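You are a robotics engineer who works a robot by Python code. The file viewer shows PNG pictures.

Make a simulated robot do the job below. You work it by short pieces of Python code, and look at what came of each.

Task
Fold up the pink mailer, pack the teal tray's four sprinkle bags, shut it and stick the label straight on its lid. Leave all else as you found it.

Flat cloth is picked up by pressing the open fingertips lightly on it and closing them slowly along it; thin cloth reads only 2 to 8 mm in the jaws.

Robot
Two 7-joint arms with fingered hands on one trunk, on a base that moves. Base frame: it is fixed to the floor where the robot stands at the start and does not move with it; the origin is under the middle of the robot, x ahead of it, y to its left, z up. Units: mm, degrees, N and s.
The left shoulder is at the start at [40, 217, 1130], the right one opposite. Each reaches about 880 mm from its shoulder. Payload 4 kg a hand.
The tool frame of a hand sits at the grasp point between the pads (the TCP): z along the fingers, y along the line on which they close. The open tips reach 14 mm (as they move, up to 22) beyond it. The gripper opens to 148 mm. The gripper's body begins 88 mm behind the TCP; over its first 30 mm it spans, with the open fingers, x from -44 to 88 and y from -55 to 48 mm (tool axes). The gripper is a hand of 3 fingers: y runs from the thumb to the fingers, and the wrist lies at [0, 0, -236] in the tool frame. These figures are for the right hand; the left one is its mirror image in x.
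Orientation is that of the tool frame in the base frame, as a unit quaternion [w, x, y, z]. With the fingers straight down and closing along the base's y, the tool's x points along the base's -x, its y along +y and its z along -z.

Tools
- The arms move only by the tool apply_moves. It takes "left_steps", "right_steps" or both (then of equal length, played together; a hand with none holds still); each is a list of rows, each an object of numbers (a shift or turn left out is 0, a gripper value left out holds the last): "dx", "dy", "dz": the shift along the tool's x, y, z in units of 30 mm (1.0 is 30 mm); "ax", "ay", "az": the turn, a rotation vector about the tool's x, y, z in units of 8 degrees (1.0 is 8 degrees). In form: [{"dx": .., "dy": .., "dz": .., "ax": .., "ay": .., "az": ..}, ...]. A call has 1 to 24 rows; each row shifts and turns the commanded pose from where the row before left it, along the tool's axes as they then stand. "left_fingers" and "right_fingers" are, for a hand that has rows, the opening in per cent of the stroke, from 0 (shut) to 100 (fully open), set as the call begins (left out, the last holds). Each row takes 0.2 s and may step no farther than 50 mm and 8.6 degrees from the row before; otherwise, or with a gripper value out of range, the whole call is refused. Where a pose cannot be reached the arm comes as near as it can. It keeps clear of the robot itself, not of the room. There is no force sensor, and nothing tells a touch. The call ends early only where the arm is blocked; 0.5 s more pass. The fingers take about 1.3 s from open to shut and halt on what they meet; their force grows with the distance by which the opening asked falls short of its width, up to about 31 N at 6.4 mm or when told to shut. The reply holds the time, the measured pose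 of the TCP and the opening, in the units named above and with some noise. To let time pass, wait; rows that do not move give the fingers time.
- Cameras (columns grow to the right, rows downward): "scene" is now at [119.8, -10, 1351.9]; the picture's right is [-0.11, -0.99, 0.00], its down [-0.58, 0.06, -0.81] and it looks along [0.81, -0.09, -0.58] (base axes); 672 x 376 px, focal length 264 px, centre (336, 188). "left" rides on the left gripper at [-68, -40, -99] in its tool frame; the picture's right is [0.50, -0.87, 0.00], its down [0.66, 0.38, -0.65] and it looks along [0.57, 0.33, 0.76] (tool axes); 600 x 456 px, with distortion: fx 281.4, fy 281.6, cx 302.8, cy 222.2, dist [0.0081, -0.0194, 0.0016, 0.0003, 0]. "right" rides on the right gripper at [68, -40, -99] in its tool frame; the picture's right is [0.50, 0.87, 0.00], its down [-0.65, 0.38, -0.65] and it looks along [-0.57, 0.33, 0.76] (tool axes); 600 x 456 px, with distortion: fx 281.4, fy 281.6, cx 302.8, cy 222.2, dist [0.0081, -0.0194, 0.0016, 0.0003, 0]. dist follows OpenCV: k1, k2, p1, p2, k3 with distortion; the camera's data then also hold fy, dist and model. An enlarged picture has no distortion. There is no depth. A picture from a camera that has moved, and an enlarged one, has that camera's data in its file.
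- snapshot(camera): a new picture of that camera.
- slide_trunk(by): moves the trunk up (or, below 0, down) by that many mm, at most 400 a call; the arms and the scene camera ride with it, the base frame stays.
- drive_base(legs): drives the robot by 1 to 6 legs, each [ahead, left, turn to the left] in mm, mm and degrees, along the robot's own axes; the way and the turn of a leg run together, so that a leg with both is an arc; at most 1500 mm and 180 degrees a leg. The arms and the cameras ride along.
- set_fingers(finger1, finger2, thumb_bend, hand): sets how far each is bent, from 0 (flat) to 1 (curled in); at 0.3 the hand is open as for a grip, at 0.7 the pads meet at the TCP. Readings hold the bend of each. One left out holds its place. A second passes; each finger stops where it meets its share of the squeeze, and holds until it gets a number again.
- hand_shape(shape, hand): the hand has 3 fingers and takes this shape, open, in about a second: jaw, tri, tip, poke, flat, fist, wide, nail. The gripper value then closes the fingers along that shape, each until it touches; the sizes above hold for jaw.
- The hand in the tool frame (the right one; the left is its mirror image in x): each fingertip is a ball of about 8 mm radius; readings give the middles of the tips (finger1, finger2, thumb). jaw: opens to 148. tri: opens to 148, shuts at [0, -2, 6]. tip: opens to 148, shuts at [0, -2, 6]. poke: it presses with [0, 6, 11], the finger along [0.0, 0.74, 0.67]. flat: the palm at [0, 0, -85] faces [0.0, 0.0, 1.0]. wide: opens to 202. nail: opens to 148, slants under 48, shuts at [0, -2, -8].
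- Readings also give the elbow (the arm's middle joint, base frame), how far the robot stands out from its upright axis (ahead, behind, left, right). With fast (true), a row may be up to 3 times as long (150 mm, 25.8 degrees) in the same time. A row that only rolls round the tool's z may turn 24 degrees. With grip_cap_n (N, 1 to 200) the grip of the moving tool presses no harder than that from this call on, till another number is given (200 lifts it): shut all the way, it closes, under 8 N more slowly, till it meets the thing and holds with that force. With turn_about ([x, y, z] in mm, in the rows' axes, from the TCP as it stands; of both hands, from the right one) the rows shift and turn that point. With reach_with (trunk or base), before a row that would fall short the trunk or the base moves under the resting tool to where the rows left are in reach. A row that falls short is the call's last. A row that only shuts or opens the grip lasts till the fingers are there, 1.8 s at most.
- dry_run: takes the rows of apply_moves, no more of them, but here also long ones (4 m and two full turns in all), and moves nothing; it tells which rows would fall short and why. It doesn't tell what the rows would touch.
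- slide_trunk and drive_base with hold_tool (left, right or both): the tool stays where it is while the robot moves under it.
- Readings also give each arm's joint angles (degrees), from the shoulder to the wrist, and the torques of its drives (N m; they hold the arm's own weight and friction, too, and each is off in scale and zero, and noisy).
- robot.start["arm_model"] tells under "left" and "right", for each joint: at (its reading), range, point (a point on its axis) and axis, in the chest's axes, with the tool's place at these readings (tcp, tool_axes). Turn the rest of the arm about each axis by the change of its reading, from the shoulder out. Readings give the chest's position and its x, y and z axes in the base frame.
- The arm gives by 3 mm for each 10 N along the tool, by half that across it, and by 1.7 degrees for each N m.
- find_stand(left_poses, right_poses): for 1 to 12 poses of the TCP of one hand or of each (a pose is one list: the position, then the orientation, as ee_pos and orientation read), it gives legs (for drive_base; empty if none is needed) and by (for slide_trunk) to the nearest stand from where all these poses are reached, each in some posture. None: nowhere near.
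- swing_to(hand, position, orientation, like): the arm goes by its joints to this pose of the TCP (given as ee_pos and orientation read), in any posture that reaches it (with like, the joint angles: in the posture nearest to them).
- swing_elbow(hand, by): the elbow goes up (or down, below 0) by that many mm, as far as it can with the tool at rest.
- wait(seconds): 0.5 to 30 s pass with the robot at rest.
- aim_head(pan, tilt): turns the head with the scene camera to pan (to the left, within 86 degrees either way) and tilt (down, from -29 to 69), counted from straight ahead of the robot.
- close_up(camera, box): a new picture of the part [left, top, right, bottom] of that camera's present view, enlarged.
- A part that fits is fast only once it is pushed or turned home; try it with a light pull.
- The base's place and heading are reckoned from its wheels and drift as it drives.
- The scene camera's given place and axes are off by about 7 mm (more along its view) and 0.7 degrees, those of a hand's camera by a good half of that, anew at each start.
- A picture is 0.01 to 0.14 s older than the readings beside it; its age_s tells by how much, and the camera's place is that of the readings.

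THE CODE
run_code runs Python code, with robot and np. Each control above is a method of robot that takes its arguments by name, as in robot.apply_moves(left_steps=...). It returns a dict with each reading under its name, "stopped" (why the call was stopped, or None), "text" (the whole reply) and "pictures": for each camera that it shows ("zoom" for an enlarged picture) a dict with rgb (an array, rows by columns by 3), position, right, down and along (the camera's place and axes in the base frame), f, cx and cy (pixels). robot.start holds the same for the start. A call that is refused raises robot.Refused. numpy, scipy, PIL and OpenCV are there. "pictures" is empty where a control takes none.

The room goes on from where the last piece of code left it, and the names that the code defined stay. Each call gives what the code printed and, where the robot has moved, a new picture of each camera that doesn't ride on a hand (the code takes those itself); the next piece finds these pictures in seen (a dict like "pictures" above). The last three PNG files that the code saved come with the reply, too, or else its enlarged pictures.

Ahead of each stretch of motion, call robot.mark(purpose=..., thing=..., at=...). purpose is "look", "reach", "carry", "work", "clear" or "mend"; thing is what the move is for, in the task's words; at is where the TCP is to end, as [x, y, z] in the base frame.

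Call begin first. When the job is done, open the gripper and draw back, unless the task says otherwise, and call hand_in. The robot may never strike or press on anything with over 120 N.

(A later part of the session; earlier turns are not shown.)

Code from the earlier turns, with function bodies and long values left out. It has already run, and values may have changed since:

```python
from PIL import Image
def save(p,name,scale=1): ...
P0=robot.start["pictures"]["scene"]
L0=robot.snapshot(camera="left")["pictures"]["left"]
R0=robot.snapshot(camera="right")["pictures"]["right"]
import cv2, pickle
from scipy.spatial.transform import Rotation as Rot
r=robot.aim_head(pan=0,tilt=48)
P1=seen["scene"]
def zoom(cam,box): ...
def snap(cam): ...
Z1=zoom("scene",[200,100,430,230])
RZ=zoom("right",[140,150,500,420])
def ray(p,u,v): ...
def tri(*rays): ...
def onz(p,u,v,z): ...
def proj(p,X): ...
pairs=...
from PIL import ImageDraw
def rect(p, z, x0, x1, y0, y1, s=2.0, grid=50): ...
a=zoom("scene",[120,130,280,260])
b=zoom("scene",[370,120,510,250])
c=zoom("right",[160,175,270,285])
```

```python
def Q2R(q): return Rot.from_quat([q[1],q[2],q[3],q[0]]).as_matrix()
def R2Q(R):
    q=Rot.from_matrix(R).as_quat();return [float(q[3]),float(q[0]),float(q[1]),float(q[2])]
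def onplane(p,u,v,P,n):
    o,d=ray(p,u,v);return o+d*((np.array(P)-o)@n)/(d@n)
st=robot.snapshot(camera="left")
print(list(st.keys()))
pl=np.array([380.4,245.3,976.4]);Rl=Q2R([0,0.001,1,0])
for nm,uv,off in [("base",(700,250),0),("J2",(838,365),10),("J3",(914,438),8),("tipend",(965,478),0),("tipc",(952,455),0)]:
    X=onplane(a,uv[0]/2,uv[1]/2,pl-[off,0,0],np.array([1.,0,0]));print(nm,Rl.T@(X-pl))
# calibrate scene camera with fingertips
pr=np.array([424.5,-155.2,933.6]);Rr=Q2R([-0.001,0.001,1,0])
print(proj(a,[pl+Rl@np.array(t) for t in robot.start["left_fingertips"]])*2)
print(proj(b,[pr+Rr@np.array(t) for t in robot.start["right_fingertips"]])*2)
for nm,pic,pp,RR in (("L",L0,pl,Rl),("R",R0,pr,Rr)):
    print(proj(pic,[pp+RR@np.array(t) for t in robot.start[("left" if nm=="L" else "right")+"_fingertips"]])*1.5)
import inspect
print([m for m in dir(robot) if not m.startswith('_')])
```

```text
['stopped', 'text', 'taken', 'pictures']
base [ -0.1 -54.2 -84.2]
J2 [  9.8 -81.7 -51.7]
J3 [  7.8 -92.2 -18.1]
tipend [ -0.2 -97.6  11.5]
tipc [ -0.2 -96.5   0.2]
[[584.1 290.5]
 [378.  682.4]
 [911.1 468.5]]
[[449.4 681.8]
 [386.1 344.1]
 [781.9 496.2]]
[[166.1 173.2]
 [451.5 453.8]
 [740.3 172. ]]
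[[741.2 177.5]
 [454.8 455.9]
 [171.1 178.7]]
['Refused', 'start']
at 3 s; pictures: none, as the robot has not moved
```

```python
from scipy.optimize import least_squares
def adj(p,c):
    R=np.stack([p["right"],p["down"],p["along"]],1).astype(float)
    u,_,vt=np.linalg.svd(R);R=u@vt
    q=dict(p);q["position"]=np.array(p["position"])+R@c[:3]
    R2=R@Rot.from_rotvec(np.radians(c[3:])).as_matrix()
    q["right"],q["down"],q["along"]=R2.T
    return q
tipsL=[pl+Rl@np.array(t) for t in robot.start["left_fingertips"]]
tipsR=[pr+Rr@np.array(t) for t in robot.start["right_fingertips"]]
obs=[(a,tipsL[1],(425,671)),(a,tipsL[2],(954,458)),(a,tipsL[0],(637,288)),(b,tipsR[0],(464,675)),(b,tipsR[1],(396,338)),(b,tipsR[2],(797,490))]
keys=list(pairs)
def res(x):
    cs,cr,z=x[:6],x[6:12],x[12];r=[]
    for p,X,uv in obs: r+=list((proj(adj(p,cs),X)[0]*2+.5-uv)/4)
    s=adj(Z1,cs);h=adj(RZ,cr)
    for k in keys:
        A,B=pairs[k]
        r+=list((onz(s,A[0]/2-.25,A[1]/2-.25,z)-onz(h,B[0]/2-.25,B[1]/2-.25,z))[:2]/0.8)
    r+=list(cs/[4,4,7,.5,.5,.5])+list(cr/[2.5,2.5,4,.3,.3,.3])
    return np.array(r)
x0=np.zeros(13);x0[12]=806
o=least_squares(res,x0);print(np.round(o.x,2).tolist(),o.cost);print(res(o.x)[:12]*4)
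print(np.sqrt(np.diag(np.linalg.inv(o.jac.T@o.jac))))
CAL={"scene":o.x[:6],"right":o.x[6:12],"left":np.zeros(6)}
ZT=o.x[12]
s=adj(Z1,CAL["scene"])
for k in keys:
    A,B=pairs[k];print(k,onz(s,A[0]/2-.25,A[1]/2-.25,ZT))
rect(adj(P1,CAL["scene"]),ZT,350,1150,-400,700,1.2,100).save("c.png")
rect(s,ZT,420,1020,-280,380,2).save("a.png")
```

```text
[-4.9, 1.29, -9.74, -0.03, -0.28, 0.02, 1.57, 2.63, 4.94, -0.13, 0.1, -0.32, 799.66] 26.31746195612452
[  8.3  -2.6  -6.1   3.1 -11.1  -0.3   2.   -3.5   6.2   3.   -4.4   0.1]
[2.1 2.1 1.1 0.2 0.2 0.1 2.1 1.1 2.4 0.1 0.2 0.1 3.8]
RF ear corner [ 490.5 -128.6  799.7]
RF ear ch [ 478.4 -104.8  799.7]
RF wall corner [472.7 -55.4 799.7]
RF base [543.4 -54.8 799.7]
RB base [704.8 -51.9 799.7]
slotRF f [566.8 -50.6 799.7]
slotRF b [597.8 -49.8 799.7]
slotRB f [650.9 -48.9 799.7]
slotRB b [681.  -48.8 799.7]
slotLF f [563.4 182.8 799.7]
slotLF b [595.6 183.4 799.7]
slotLB f [647.2 183.8 799.7]
slotLB b [678.6 184.5 799.7]
LB base [701.6 188.  799.7]
R dust [ 900.5 -104.5  799.7]
R dust2 [ 842.7 -104.7  799.7]
notchR [470.9  53.6 799.7]
notchL [470.4  75.2 799.7]
at 3 s; pictures: c.png, a.png
```

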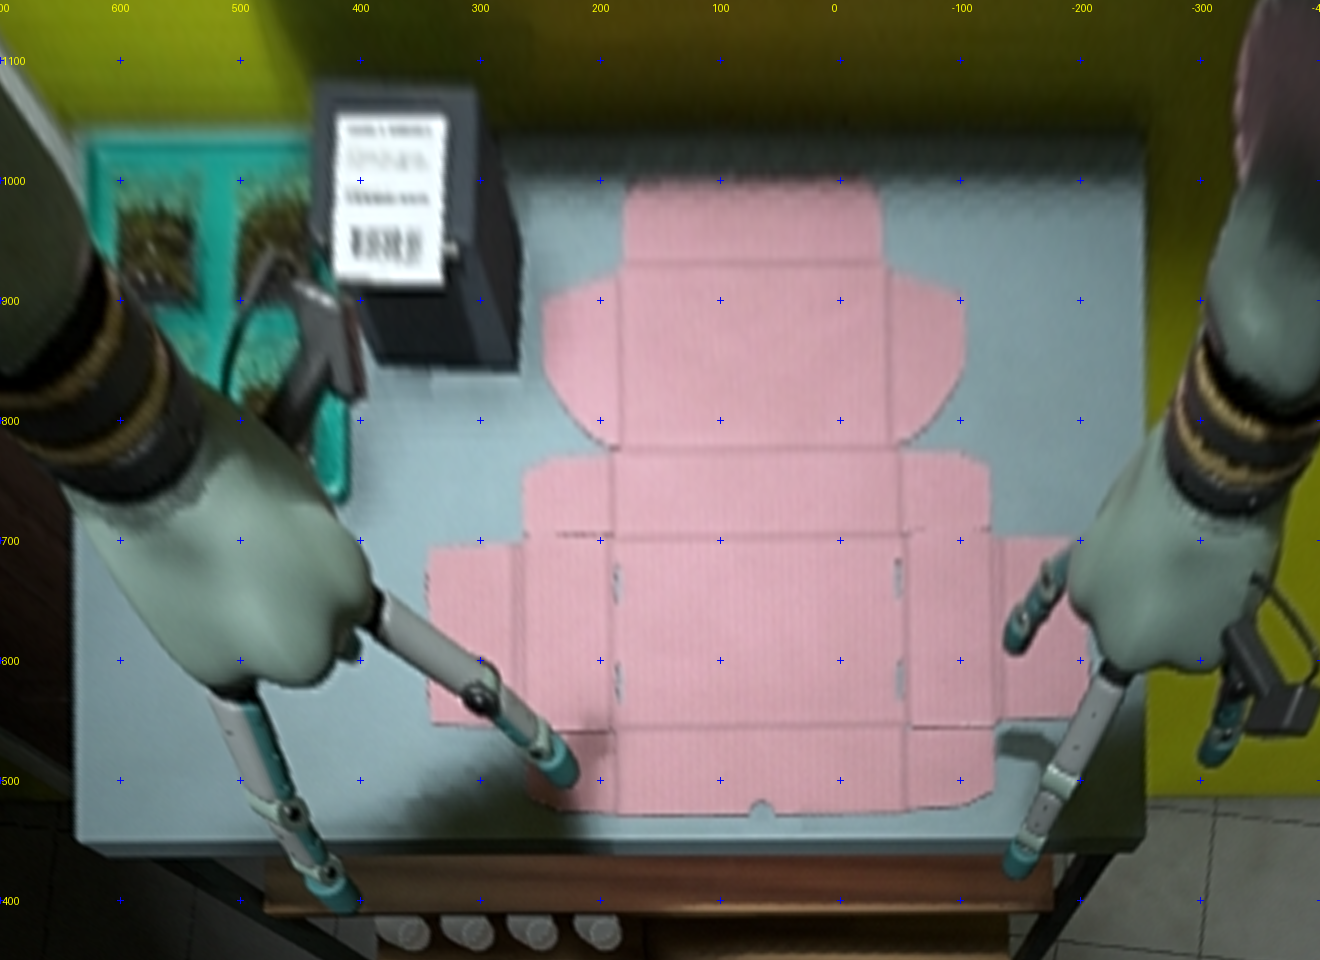

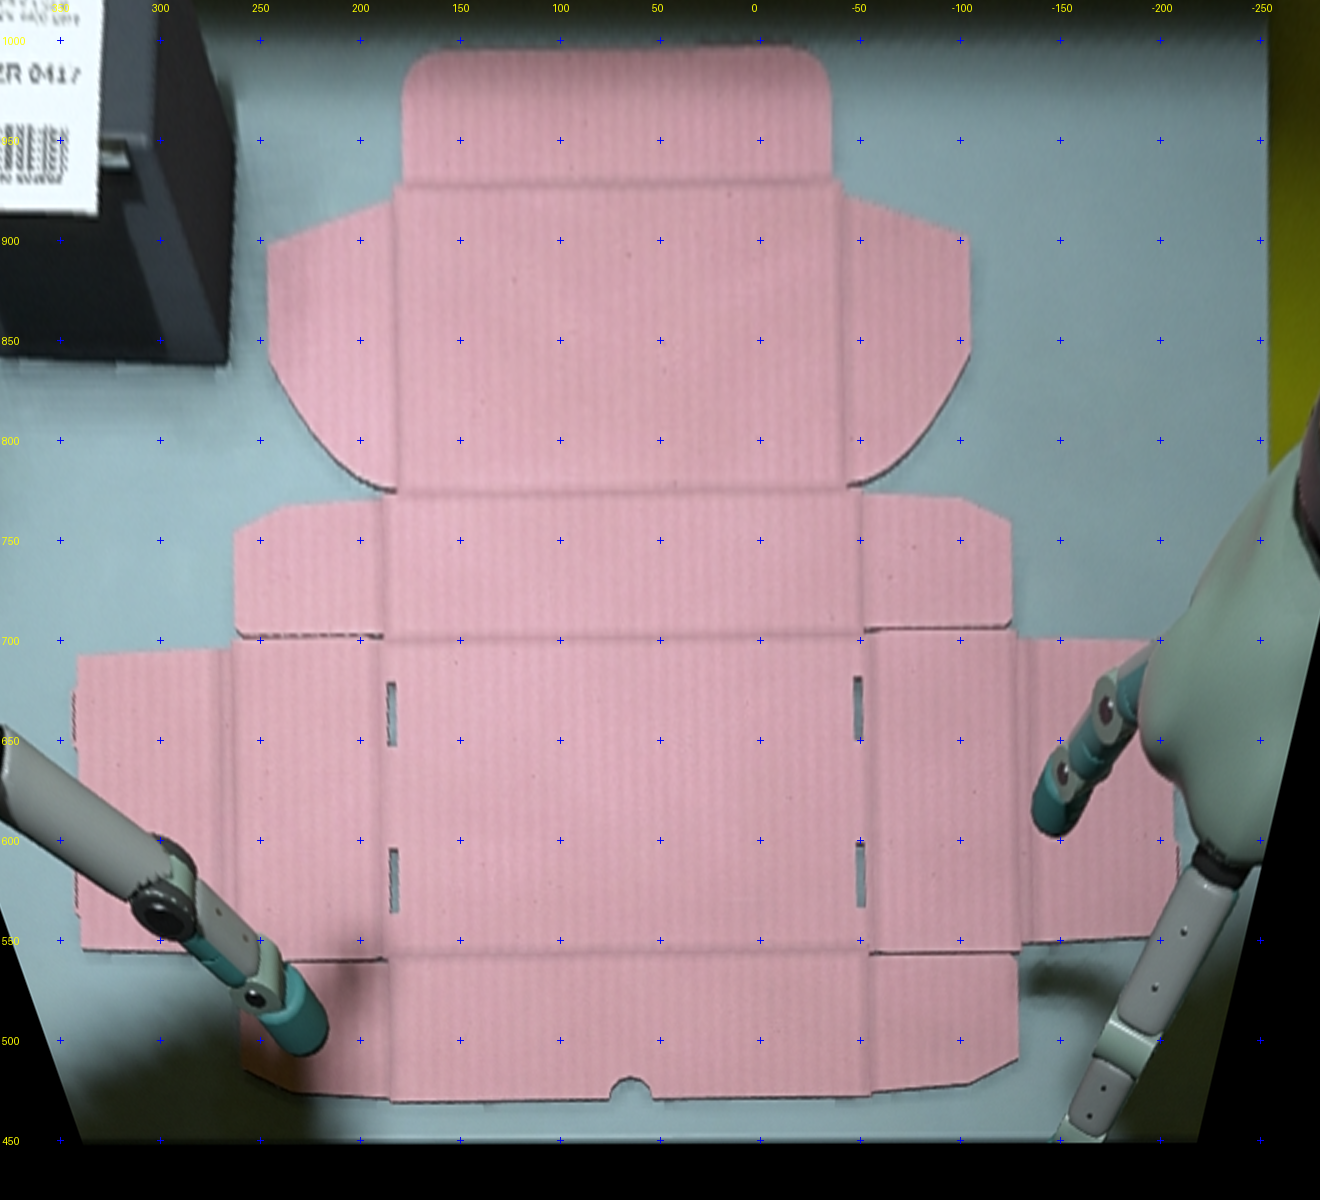

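```python
P0c=adj(P0,CAL["scene"]);P1c=adj(P1,CAL["scene"])
print("cab floor",onz(P0c,503,278,0),onz(P1c,524,230,0),onz(P1c,600,350,0),onz(P0c,560,360,0))
print("wall floor",onz(P1c,480,217,0))
o_,d_=ray(P0c,575,146);print("cab top ray",[o_+d_*t for t in (1000,1200,1400)])
print("shelf",[onplane(P0c,u,v,[1040,0,0],np.array([1.,0,0])) for u,v in [(178,64),(490,58)]])
zs=onplane(P0c,178,64,[1040,0,0],np.array([1.,0,0]))[2]
print([onz(P0c,u,v,zs) for u,v in [(137,88),(533,76)]])
AM=robot.start["arm_model"]
def fk(h,q):
    m=AM[h];T=np.eye(4);pts=[]
    for i in range(7):
        ax=np.array(m["axis"][i]);ax=ax/np.linalg.norm(ax);p=np.array(m["point"][i])
        pts.append(T[:3,:3]@p+T[:3,3])
        R=Rot.from_rotvec(ax*np.radians(q[i]-m["at"][i])).as_matrix()
        A=np.eye(4);A[:3,:3]=R;A[:3,3]=p-R@p;T=T@A
    return T[:3,:3]@np.array(m["tcp"])+T[:3,3],T[:3,:3]@np.array(m["tool_axes"]).T,np.array(pts)
for h in AM:
    pts=np.array(AM[h]["point"]);print(h,np.linalg.norm(pts[3]-pts[1]),np.linalg.norm(pts[5]-pts[3]))
save(zoom("scene",[430,60,672,376]),"a.png",1.5)
```

```text
cab floor [  971.8 -1099.1     0. ] [  963.1 -1100.8     0. ] [  347. -1144.     0.] [  529.1 -1086.9     0. ]
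wall floor [1056.7 -874.1    0. ]
cab top ray [array([ 703.4, -738.2, 1023.2]), array([ 821.7, -885. ,  956.5]), array([  940.1, -1031.8,   889.9])]
shelf [array([1040. ,  383.1, 1197.4]), array([1040. , -633.2, 1194. ])]
[array([ 765.6,  371.9, 1197.4]), array([ 767. , -580.2, 1197.4])]
left 366.48300097003136 279.4128665612949
right 366.4747740295367 279.39851467035396
at 3 s; pictures: a.png
```

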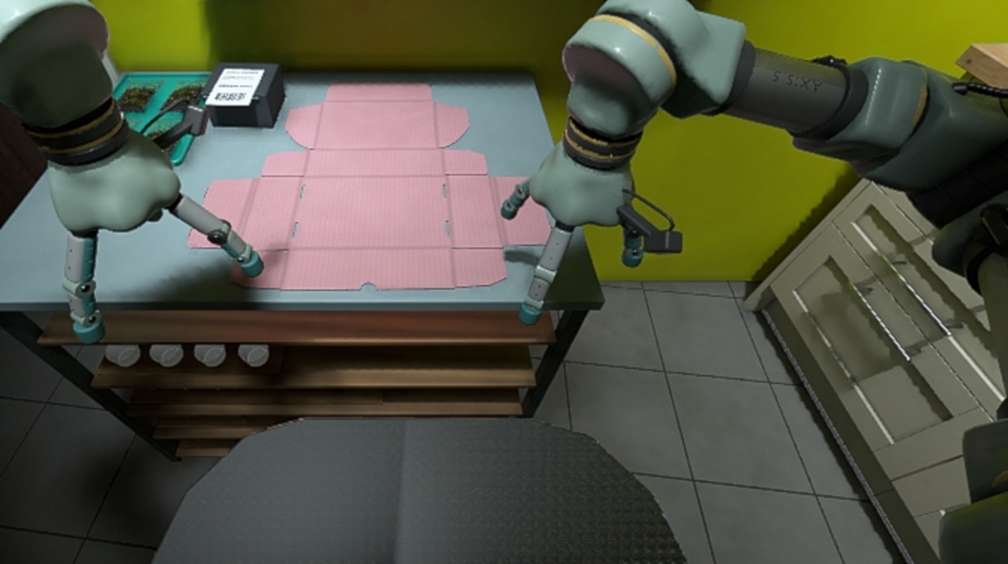

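```python
from scipy.spatial.transform import Slerp, RotationSpline
from scipy.interpolate import PchipInterpolator, CubicSpline
A_=lambda *v: np.array(v,float)
def unit(v): v=np.array(v,float);return v/np.linalg.norm(v)
def Rv(ax,deg): return Rot.from_rotvec(unit(ax)*np.radians(deg)).as_matrix()
X_,Y_,Z_=np.eye(3)
def ori(z,y):
    z=unit(z);y=np.array(y,float);y=unit(y-z*(y@z));return np.stack([np.cross(y,z),y,z],1)
def ang(Ra,Rb): return np.degrees(np.linalg.norm(Rot.from_matrix(Ra.T@Rb).as_rotvec()))
S=dict(robot.start); S.update({k:v for k,v in r.items()})
CMD={}
def meas(h,s=None):
    s=s or S;return np.array(s[h+"_ee_pos"],float),Q2R(s[h+"_orientation"])
def upd(r):
    S.update({k:v for k,v in r.items() if k!="pictures"})
    if r.get("stopped"): print("STOPPED:",r["stopped"])
    return r
def sync(*hs):
    for h in hs or ("left","right"): CMD[h]=meas(h)
def mkrows(start,poses):
    p,R=start;rows=[]
    for q,Rq in poses:
        d=R.T@(q-p)/30;w=np.degrees(Rot.from_matrix(R.T@Rq).as_rotvec())/8
        rows.append(dict(zip(("dx","dy","dz","ax","ay","az"),map(float,list(d)+list(w)))));p,R=q,Rq
    return rows
def path(keys,v=30,w=7.5,n=None,ease=True):
    """smooth path through key poses; returns poses after the first"""
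    P=np.array([k[0] for k in keys]);Rs=[k[1] for k in keys]
    seg=np.array([max(np.linalg.norm(P[i+1]-P[i])/v,ang(Rs[i],Rs[i+1])/w,1e-3) for i in range(len(keys)-1)])
    t=np.r_[0,np.cumsum(seg)]
    f=PchipInterpolator(t,P) if len(keys)>2 else (lambda x:P[0]+np.outer(x/t[-1],P[1]-P[0]))
    sl=Slerp(t,Rot.from_matrix(np.array(Rs)))
    m=n or int(np.ceil(t[-1]))+(1 if ease and t[-1]>1.5 else 0)
    while True:
        wt=np.ones(m)
        if ease and m>2: wt[0]=wt[-1]=.5
        tt=np.clip(np.cumsum(wt)/wt.sum()*t[-1],0,t[-1])
        out=list(zip(f(tt),sl(tt).as_matrix()))
        al=[keys[0]]+out
        if all(np.linalg.norm(al[i+1][0]-al[i][0])<49 and ang(al[i][1],al[i+1][1])<8.5 for i in range(m)): return out
        m+=1
def show():
    for h in ("left","right"):
        p,R=meas(h);e=p-CMD[h][0]
        print(h,"at",p,"err",e,"rot err %.1f"%ang(R,CMD[h][1]),"open",S[h+"_opening"],"q",np.array(S[h+"_joint angles"]).round(0))
def play(left=None,right=None,lf=None,rf=None,quiet=False,**kw):
    n=max(len(left or []),len(right or []))
    L={"left":left,"right":right}
    for h in L:
        if L[h]: L[h]=list(L[h])+[L[h][-1]]*(n-len(L[h]))
    k=int(np.ceil(n/24));sz=int(np.ceil(n/k))
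    for i in range(0,n,sz):
        a=dict(kw)
        for h,f in (("left",lf),("right",rf)):
            if L[h]:
                a[h+"_steps"]=mkrows(CMD[h],L[h][i:i+sz])
                if f is not None and i==0: a[h+"_fingers"]=f
        r=upd(robot.apply_moves(**a))
        for h in L:
            if L[h]: CMD[h]=L[h][i:i+sz][-1]
        if r.get("stopped"):
            print(r["text"][:600]);show();raise RuntimeError("stopped")
    if not quiet: show()
    return r
def dry(left=None,right=None):
    a={}
    n=max(len(left or []),len(right or []))
    for h,L in (("left",left),("right",right)):
        if L:
            L=list(L)+[L[-1]]*(n-len(L))
            idx=np.unique(np.linspace(0,n-1,min(n,24)).round().astype(int))
            a[h+"_steps"]=mkrows(CMD[h],[L[i] for i in idx])
    r=robot.dry_run(**a);print(r["text"][:700]);return r
def ik(h,q,p,R,chest,Rc=np.eye(3),it=60):
    q=np.array(q,float);p=Rc.T@(p-chest);R=Rc.T@R;rg=np.array(AM[h]["range"])
    for _ in range(it):
        p0,R0_,_p=fk(h,q)
        e=np.r_[(p-p0)/200,Rot.from_matrix(R@R0_.T).as_rotvec()]
        if np.linalg.norm(e)<1e-3: break
        J=np.zeros((6,7))
        for i in range(7):
            dq=q.copy();dq[i]+=.1;p1,R1,_p=fk(h,dq)
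            J[:,i]=np.r_[(p1-p0)/200,Rot.from_matrix(R1@R0_.T).as_rotvec()]/np.radians(.1)
        mid=rg.mean(1);hw=(rg[:,1]-rg[:,0])/2
        W=np.diag(np.clip(1.02-((q-mid)/hw)**4,0.02,1))
        dq=np.degrees(W@J.T@np.linalg.solve(J@W@J.T+1e-3*np.eye(6),e))
        q=np.clip(q+dq*min(1,10/np.abs(dq).max()),rg[:,0],rg[:,1])
    p0,R0_,pts=fk(h,q)
    return q,np.linalg.norm(p-p0),ang(R,R0_),pts@Rc.T+chest
def simik(h,poses,chest=None,q=None,every=3):
    chest=np.array(S["chest position"]) if chest is None else chest
    q=S[h+"_joint angles"] if q is None else q
    for i,(p,R) in enumerate(poses):
        q,e,a_,pts=ik(h,q,p,R,chest)
        if i%every==0 or i==len(poses)-1 or e>2: print(i,p.round(0),q.round(0),"e %.0f %.0f"%(e,a_),"elbow",pts[3].round(0),"wrist",pts[5].round(0))
    return q
sync();show()
ch=A_(125,-180,1010)
Bc=A_(545,-168,803)
def backpose(th,roll=70,s=52,tilt=20,yb=-107):
    t=np.radians(th);u=A_(np.cos(t),0,np.sin(t));n=A_(-np.sin(t),0,np.cos(t))
    p=Bc+A_(78,yb,0)+s*u-17*n
    z=np.cos(np.radians(tilt))*Y_+np.sin(np.radians(tilt))*n
    return p,ori(z,Rv(Y_,-roll)@Z_)
st0=(CMD["right"][0]+A_(120,-180,-120),CMD["right"][1])
ks=[st0,(backpose(0)[0]+A_(30,-130,20),ori(A_(0,1,-.3),Rv(Y_,-60)@Z_)),(backpose(0)[0]+A_(0,-30,-20),backpose(0)[1])]
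pp=path(ks)+[backpose(t) for t in range(0,125,8)]
q=simik("right",pp,ch)
```

```text
left at [380.4 245.2 976.3] err [0. 0. 0.] rot err 0.0 open 147.8 q [  93.   55.  -76.  128. -124.  128.  -61.]
right at [ 425.1 -155.5  933.3] err [0. 0. 0.] rot err 0.0 open 147.8 q [  88.   38.  -78.  119. -130.  124.  127.]
0 [ 558. -343.  813.] [  86.   40.  -77.  117. -130.  121.  123.] e 0 0 elbow [ 457. -612.  998.] wrist [ 552. -354. 1049.]
3 [ 622. -378.  813.] [  76.   50.  -66.  108. -122.  102.   99.] e 0 0 elbow [ 411. -660.  962.] wrist [ 589. -456. 1033.]
6 [ 667. -397.  812.] [  66.   52.  -56.   94. -107.   89.   72.] e 0 0 elbow [ 389. -671.  928.] wrist [ 625. -537.  996.]
9 [ 695. -404.  809.] [ 60.  49. -49.  76. -90.  89.  38.] e 0 0 elbow [ 394. -656.  899.] wrist [ 663. -596.  942.]
12 [ 705. -405.  806.] [ 60.  41. -50.  53. -80. 105.   0.] e 0 0 elbow [ 423. -620.  885.] wrist [ 702. -629.  879.]
15 [ 697. -370.  791.] [ 51.  34. -43.  46. -70. 108. -18.] e 0 0 elbow [ 419. -584.  832.] wrist [ 693. -605.  780.]
18 [ 675. -305.  766.] [ 43.  24. -38.  42. -63. 111. -33.] e 0 0 elbow [ 412. -527.  778.] wrist [ 675. -526.  685.]
21 [ 678. -275.  801.] [ 47.  22. -40.  44. -64. 111. -29.] e 0 0 elbow [ 430. -516.  793.] wrist [ 700. -496.  723.]
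24 [ 674. -275.  823.] [ 54.  22. -46.  40. -69. 120. -32.] e 0 0 elbow [ 454. -513.  825.] wrist [ 726. -496.  762.]
27 [ 661. -275.  842.] [ 57.  25. -48.  46. -71. 120. -25.] e 0 0 elbow [ 458. -528.  843.] wrist [ 734. -496.  807.]
30 [ 642. -275.  854.] [ 57.  29. -48.  58. -73. 113. -13.] e 0 0 elbow [ 449. -555.  851.] wrist [ 722. -496.  852.]
33 [ 619. -275.  858.] [ 56.  34. -46.  72. -75. 104.   2.] e 0 0 elbow [ 432. -585.  852.] wrist [ 694. -496.  888.]
34 [ 612. -275.  857.] [ 55.  36. -46.  77. -75. 101.   6.] e 0 0 elbow [ 424. -595.  852.] wrist [ 682. -496.  897.]
at 3 s; pictures: none, as the robot has not moved
```

```python
robot.mark(purpose="reach",thing="pink mailer",at=[500,65,856])
r=upd(robot.drive_base(legs=[[118,-180,0]]))
P2=snap("scene"); Z2=zoom("scene",[130,90,400,280])
print(S["robot x, y, heading"],S["left_ee_pos"],S["right_ee_pos"],S["chest position"])
rect(adj(P2,CAL["scene"]),ZT,350,1150,-400,700,1.2,100).save("c.png")
```

```text
[120.9, -186.2, 0.4] [499.4, 55.8, 975.1] [543.5, -342.7, 933.7] [122.9, -188.7, 1129.4]
at 5 s; pictures: scene, c.png
```

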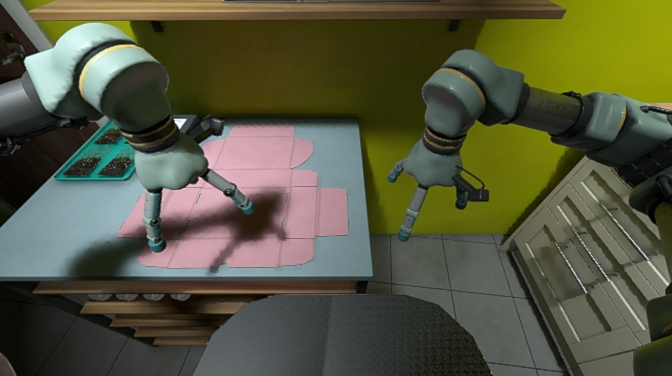

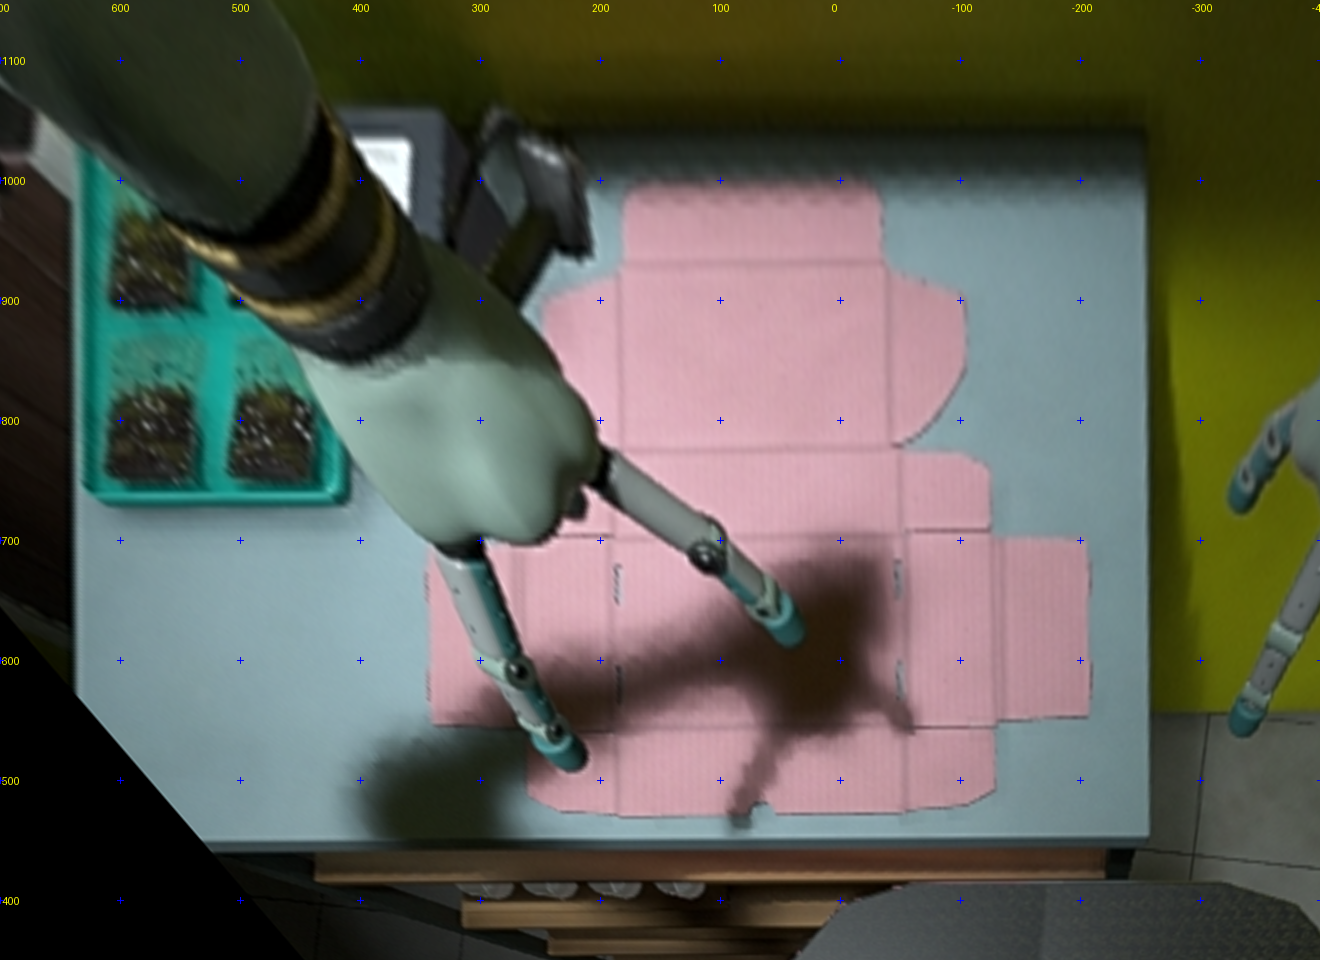

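```python
r=upd(robot.slide_trunk(by=-120));sync()
RH=ori(-Z_,-X_)
Bc=A_(547,-168,800)
def backpose(th,s=52,tilt=20,yb=-109):
    roll=60+th/3
    t=np.radians(th);u=A_(np.cos(t),0,np.sin(t));n=A_(-np.sin(t),0,np.cos(t))
    p=Bc+A_(79,yb,0)+s*u-18*n
    z=np.cos(np.radians(tilt))*Y_+np.sin(np.radians(tilt))*n
    return p,ori(z,Rv(Y_,-roll)@Z_)
Lp=path([CMD["left"],(A_(615,97,850),Rv(Z_,-8)@RH),(A_(627,102,832),RH)])
wait=(backpose(0)[0]+A_(0,-45,-25),backpose(0)[1])
Rp=path([CMD["right"],(A_(670,-370,790),ori(A_(0,1,-.5),Rv(Y_,-50)@Z_)),wait],w=8)
print(len(Lp),len(Rp))
dry(Lp,Rp+[backpose(t) for t in range(0,125,15)])
```

```text
14 18
every row is in reach
left fingertips at the last pose, as now bent (base frame): [[585.0, 173.0, 827.0], [585.0, 31.0, 827.0], [708.0, 102.0, 827.0]]
right fingertips at the last pose, as now bent (base frame): [[587.0, -294.0, 780.0], [563.0, -276.0, 918.0], [690.0, -245.0, 864.0]]
at 7 s; pictures: scene
```

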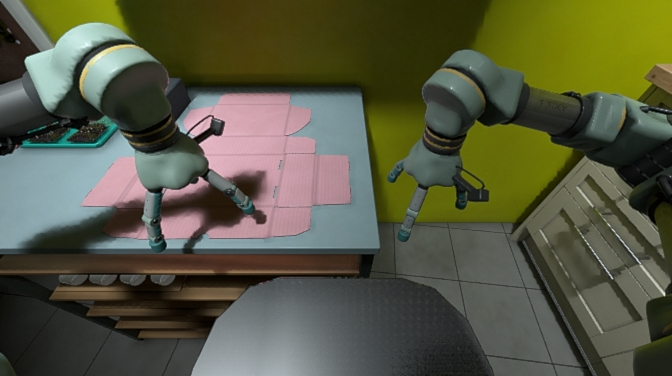

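```python
robot.mark(purpose="reach",thing="pink mailer",at=[627,102,832])
Lp=path([CMD["left"],(A_(615,97,850),Rv(Z_,-8)@RH),(A_(627,102,832),RH)],n=18)
r=play(Lp,Rp,lf=40,rf=2)
for h in ("left","right"): print(S[h+"_fingertips"],S[h+"_bend"],S[h+"_joint torques"])
print(S["chest position"])
def cal(p,cam): return adj(p,CAL[cam])
Ls=snap("left");Rs=snap("right")
save(Ls,"a.png",1.5);save(Rs,"b.png",1.5)
Z3=zoom("scene",[150,80,420,260]);save(Z3,"c.png",2)
```

```text
left at [623.9 100.4 833.3] err [-3.1 -1.6  1.3] rot err 0.3 open 60.0 q [  86.   48.  -73.   98. -139.  132.    0.]
right at [ 677.8 -321.4  757.7] err [-0.2  0.6  0.7] rot err 0.2 open 14.2 q [ 45.  24. -43.  37. -61. 115. -28.]
[[-32.7, 18.3, 6.0], [31.3, 19.6, 6.4], [-0.3, -38.3, 6.4]] [0.54, 0.54, 0.54] [18.25, 0.49, 5.51, 0.0, -0.06, -0.24, 0.01]
[[12.7, 6.7, 5.4], [-12.7, 7.2, 6.0], [0.0, -16.9, 5.7]] [0.67, 0.66, 0.65] [17.77, 3.64, 4.23, 2.1, 1.0, 0.32, -0.08]
[122.4, -188.2, 1009.8]
at 12 s; pictures: scene, a.png, b.png, c.png
```

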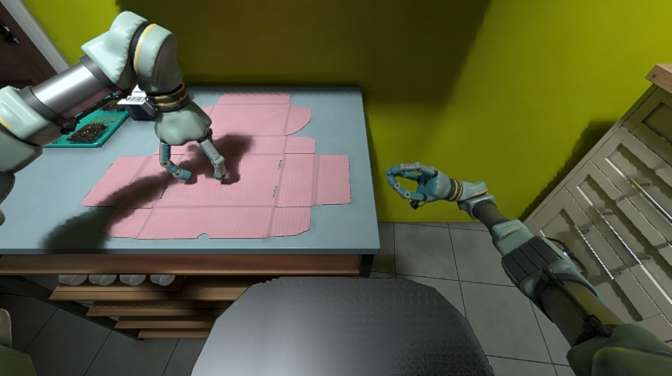

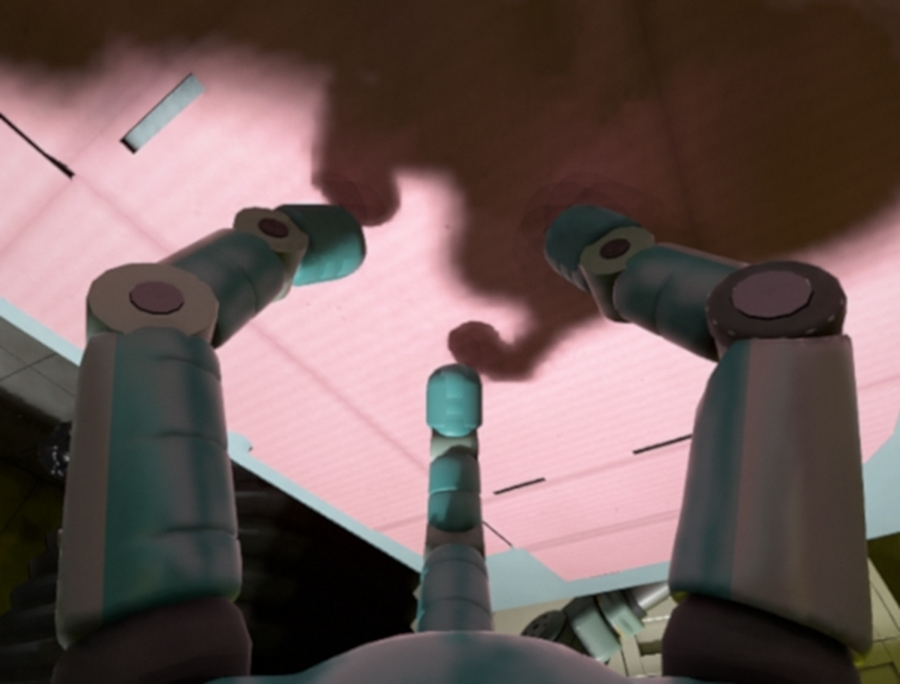

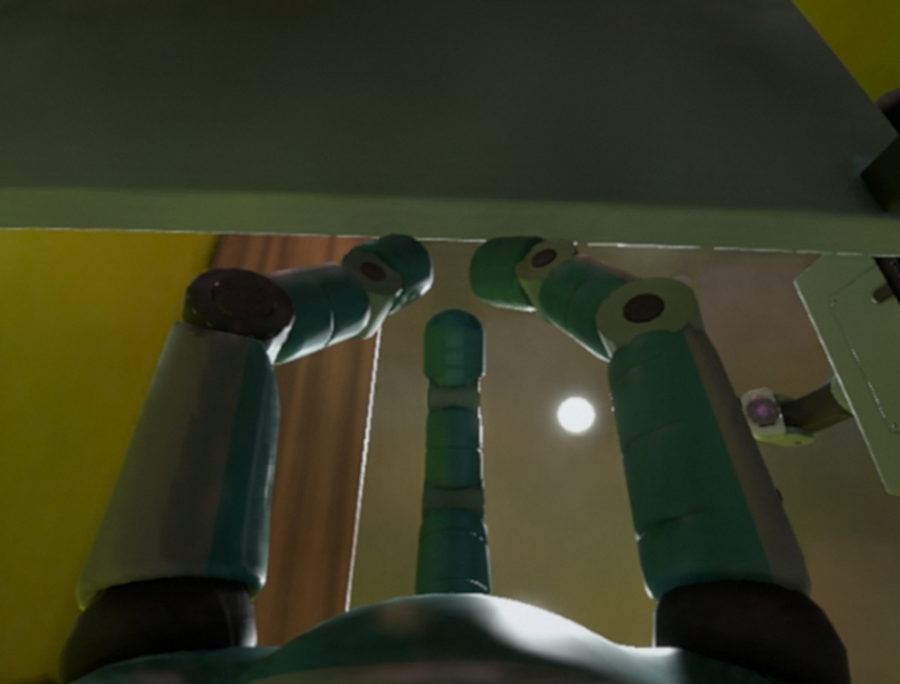

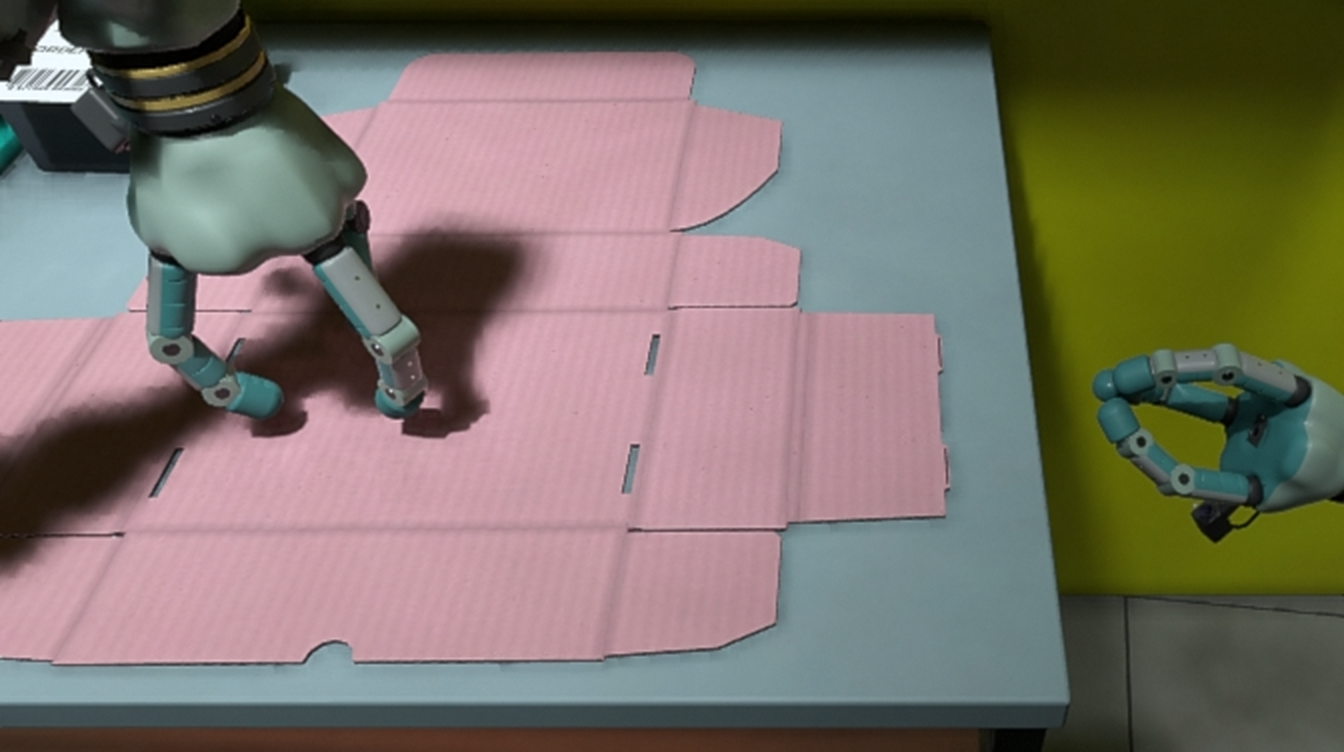

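```python
def toolpic(h,p):
    q=dict(p);sg=1 if h=="right" else -1
    q["position"]=A_(68*sg,-40,-99)
    P,R=meas(h)
    return q
def fing(h,pic,pose,pts,rad,off):
    P,R=pose;rad=unit(rad);n=np.cross(Z_,rad)
    o=R.T@(np.array(pic["position"])-P);sg=np.sign(o@n)
    out=[]
    for (u,v),of in zip(pts,off):
        X=onplane(pic,u,v,P+R@(n*sg*of),R@n);X=R.T@(X-P);out.append((round(X@rad,1),round(X[2],1)))
    return out
d1=A_(.866,.5,0);d2=A_(-.866,.5,0);d3=A_(0,-1,0)
f15=lambda L:[(u/1.5,v/1.5) for u,v in L]
print("R .66",fing("right",Rs,meas("right"),f15([(240,300),(372,270),(405,262)]),d3,[11,8,0]))
print("R .66",fing("right",Rs,meas("right"),f15([(643,307),(543,257),(497,272)]),d1,[11,8,0]))
print("L .54",fing("left",Ls,meas("left"),f15([(156,297),(273,226),(335,243)]),d2,[11,8,0]))
print("L .54",fing("left",Ls,meas("left"),f15([(771,293),(614,248),(575,238)]),d3,[11,8,0]))
print("R .3",fing("right",R0,(pr,Rr),f15([(108,282),(135,171),(142,150)]),d3,[11,8,0]))
print("R .3",fing("right",R0,(pr,Rr),f15([(805,287),(770,175),(765,155)]),d1,[11,8,0]))
Z3c=cal(Z3,"scene")
f2=lambda L:[(u/2,v/2) for u,v in L]
print("scene R f1",fing("right",Z3c,meas("right"),f2([(1255,492),(1184,480),(1141,440),(1117,416)]),d1,[0,10,8,0]))
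print("scene L f1",fing("left",Z3c,meas("left"),f2([(173,255),(172,349),(223,394),(262,400)]),d2,[0,10,8,0]))
for h in ("left","right"):
    P,R=meas(h);print(proj(Z3c,[P+R@np.array(t) for t in S[h+"_fingertips"]])*2)
rect(Z3c,800,420,1020,-300,380,2).save("a.png")
```

```text
R .66 [(np.float64(50.8), np.float64(-39.7)), (np.float64(28.9), np.float64(-8.3)), (np.float64(18.1), np.float64(15.9))]
R .66 [(np.float64(46.8), np.float64(-39.2)), (np.float64(31.7), np.float64(-4.3)), (np.float64(15.7), np.float64(11.8))]
L .54 [(np.float64(60.5), np.float64(-44.6)), (np.float64(53.1), np.float64(-7.1)), (np.float64(38.8), np.float64(10.3))]
L .54 [(np.float64(64.8), np.float64(-46.1)), (np.float64(48.6), np.float64(-13.3)), (np.float64(41.8), np.float64(10.8))]
R .3 [(np.float64(68.5), np.float64(-44.8)), (np.float64(82.6), np.float64(-10.0)), (np.float64(91.5), np.float64(11.4))]
R .3 [(np.float64(68.0), np.float64(-45.3)), (np.float64(81.3), np.float64(-9.5)), (np.float64(90.2), np.float64(11.1))]
scene R f1 [(np.float64(39.6), np.float64(-91.8)), (np.float64(45.6), np.float64(-37.6)), (np.float64(28.3), np.float64(-7.9)), (np.float64(15.6), np.float64(5.2))]
scene L f1 [(np.float64(37.7), np.float64(-82.4)), (np.float64(57.0), np.float64(-43.3)), (np.float64(49.6), np.float64(-8.8)), (np.float64(37.6), np.float64(8.5))]
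[[260.  395.7]
 [386.9 398.3]
 [361.6 320.8]]
[[1116.6  414.1]
 [1131.9  373.8]
 [1110.   381.7]]
at 12 s; pictures: a.png
```

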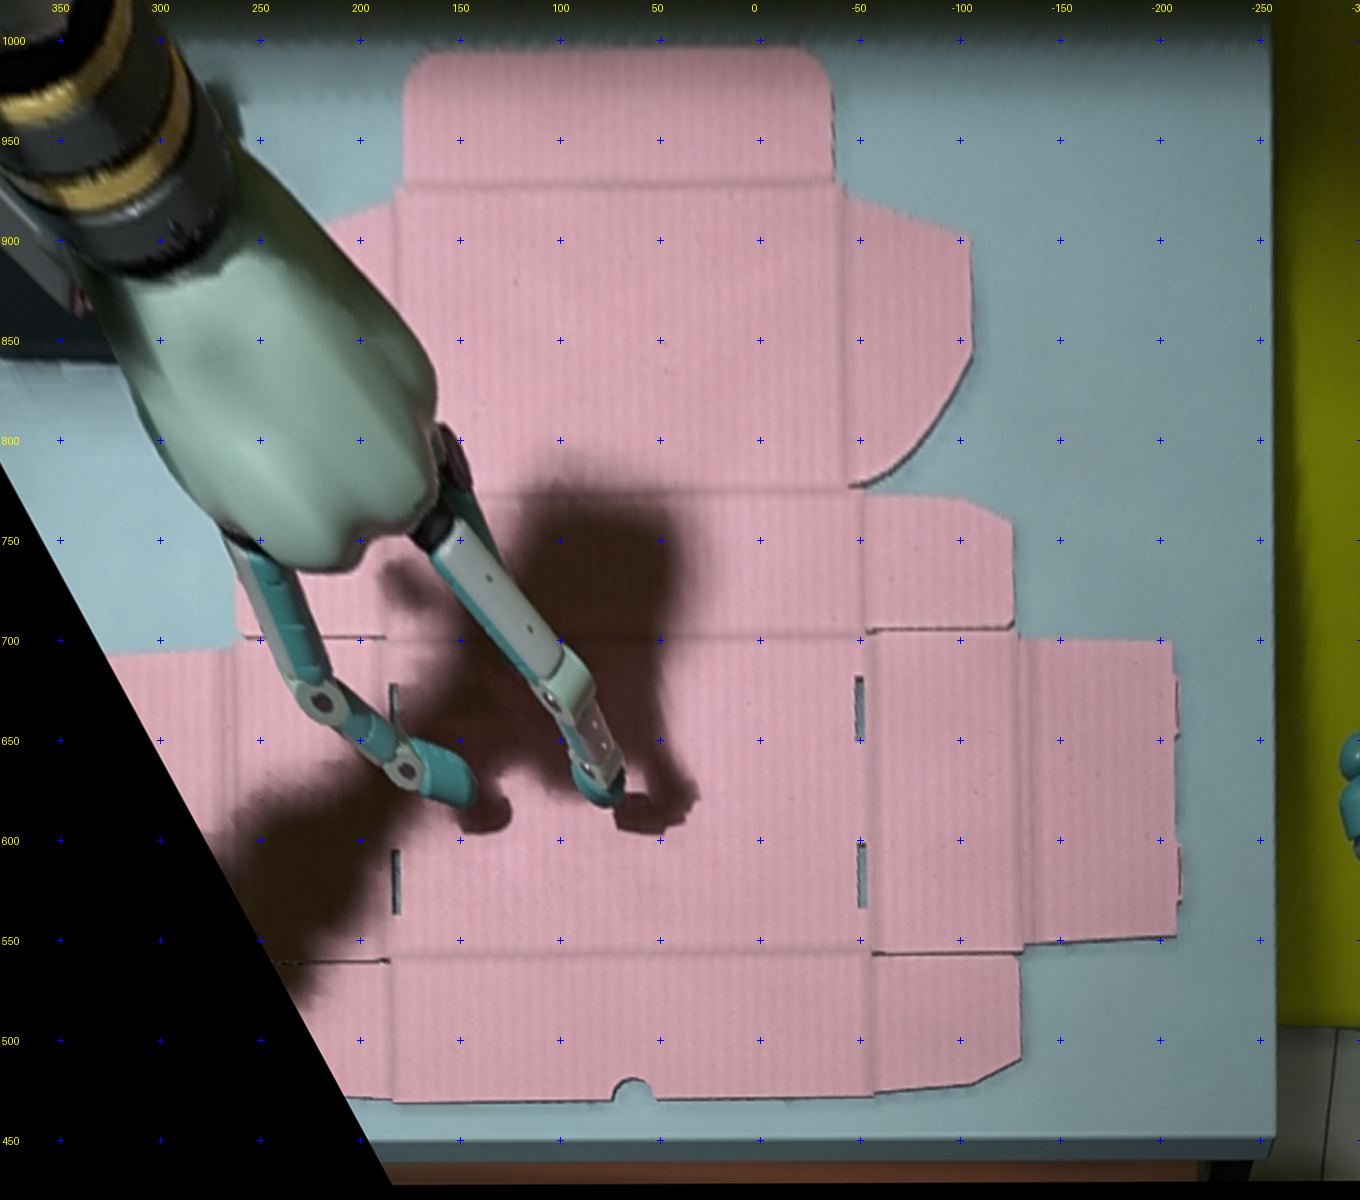

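```python
sync()
RH=ori(-Z_,-X_)
robot.mark(purpose="reach",thing="pink mailer",at=[631,101,812])
r=upd(robot.set_fingers(thumb_bend=0.9,hand="left"))
print(S["left_fingertips"],S["left_bend"],S["left_joint torques"])
show()
play([(A_(630,101,822),RH),(A_(631,101,815),RH),(A_(631,101,812),RH)])
print(S["left_fingertips"],S["left_bend"],S["left_joint torques"])
save(snap("left"),"a.png",1.5);save(zoom("scene",[140,90,280,200]),"b.png",1.5)
```

```text
[[-32.7, 18.3, 6.0], [31.3, 19.6, 6.4], [0.1, 21.0, -22.7]] [0.54, 0.54, 0.95] [17.65, 1.16, 5.53, 0.18, -0.05, -0.18, 0.03]
left at [624.  100.5 833.2] err [ 0.1  0.1 -0.1] rot err 0.0 open 28.8 q [  86.   48.  -73.   98. -139.  132.    0.]
right at [ 677.9 -321.7  757.5] err [ 0.1 -0.3 -0.2] rot err 0.2 open 2.2 q [ 45.  24. -43.  37. -61. 115. -28.]
left at [633.8 101.8 817.5] err [2.8 0.8 5.5] rot err 0.6 open 29.1 q [  84.   48.  -73.   96. -140.  130.    0.]
right at [ 676.7 -322.6  758.2] err [-1.1 -1.2  0.5] rot err 0.2 open 2.2 q [ 45.  24. -43.  37. -61. 115. -28.]
[[-33.5, 19.2, 4.8], [31.8, 20.4, 4.4], [-0.1, 21.2, -24.1]] [0.54, 0.54, 0.92] [13.43, 0.48, 2.37, -0.2, -0.4, -0.65, -0.02]
at 15 s; pictures: scene, a.png, b.png
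```

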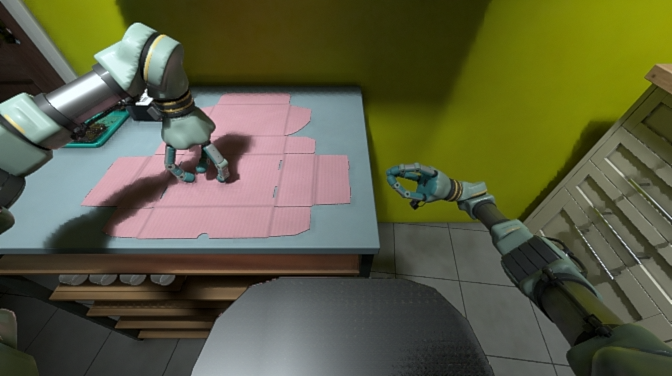

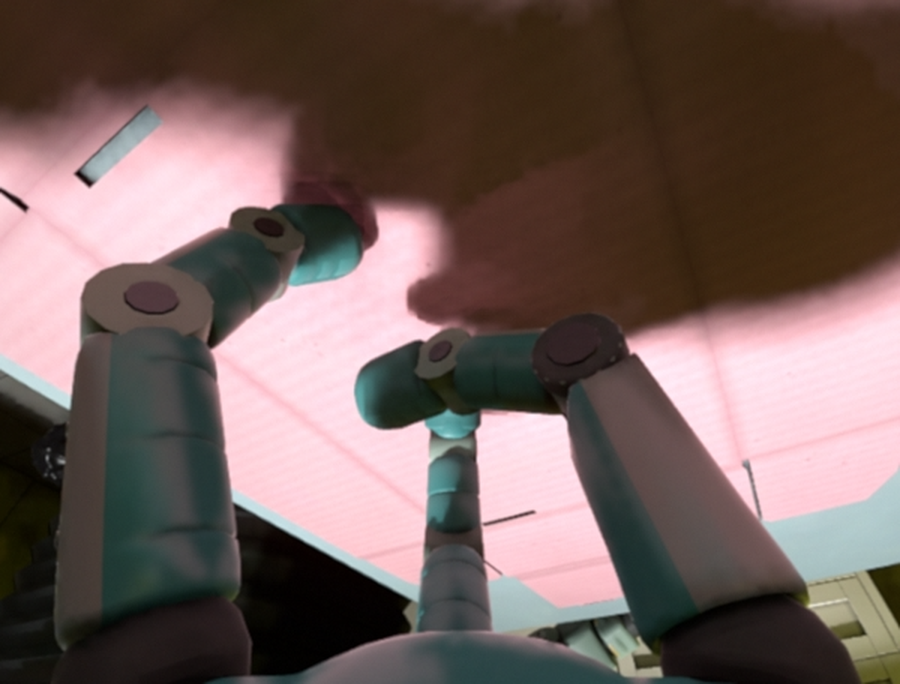

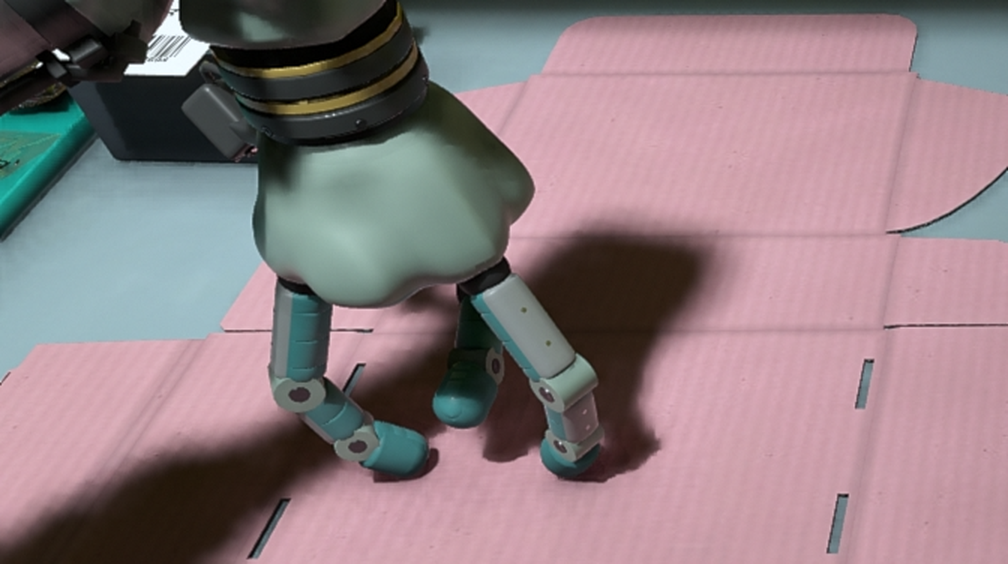

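```python
for z in (796,800,804,808):
    pts=[onz(Ls,u/1.5-.17,v/1.5-.17,z) for u,v in [(127,147),(198,81),(495,492.5),(545,480),(634,452.5),(73,175),(511,546)]]
    print(z,[p[:2].round(1).tolist() for p in pts],np.linalg.norm(pts[0]-pts[2]).round(1),np.linalg.norm(pts[0]-pts[1]).round(1),np.linalg.norm(pts[4]-pts[2]).round(1))
Z4=cal(zoom("scene",[150,150,250,200]),"scene");im=Image.fromarray(Z4["rgb"]).resize((1344,752),Image.LANCZOS);d=ImageDraw.Draw(im)
P,R=meas("left")
for t in S["left_fingertips"]:
    X=P+R@np.array(t);u,v=proj(Z4,X)[0]*2;rr=8*Z4["f"]*2/((X-Z4["position"])@Z4["along"]);d.ellipse([u-rr,v-rr,u+rr,v+rr],outline=(255,255,0))
im.save("a.png")
```

```text
796 [[555.7, 184.4], [590.1, 185.1], [560.5, -62.8], [593.9, -64.6], [648.9, -62.1], [531.9, 188.4], [535.3, -140.6]] 247.3 34.5 88.3
800 [[558.9, 184.0], [592.3, 184.6], [563.6, -56.1], [596.0, -57.8], [649.3, -55.3], [535.8, 187.9], [539.1, -131.5]] 240.1 33.4 85.7
804 [[562.1, 183.5], [594.5, 184.1], [566.7, -49.3], [598.0, -50.9], [649.8, -48.6], [539.7, 187.3], [542.9, -122.5]] 232.9 32.4 83.2
808 [[565.3, 183.1], [596.7, 183.7], [569.7, -42.5], [600.1, -44.1], [650.3, -41.8], [543.6, 186.7], [546.7, -113.4]] 225.6 31.4 80.6
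at 15 s; pictures: a.png
```

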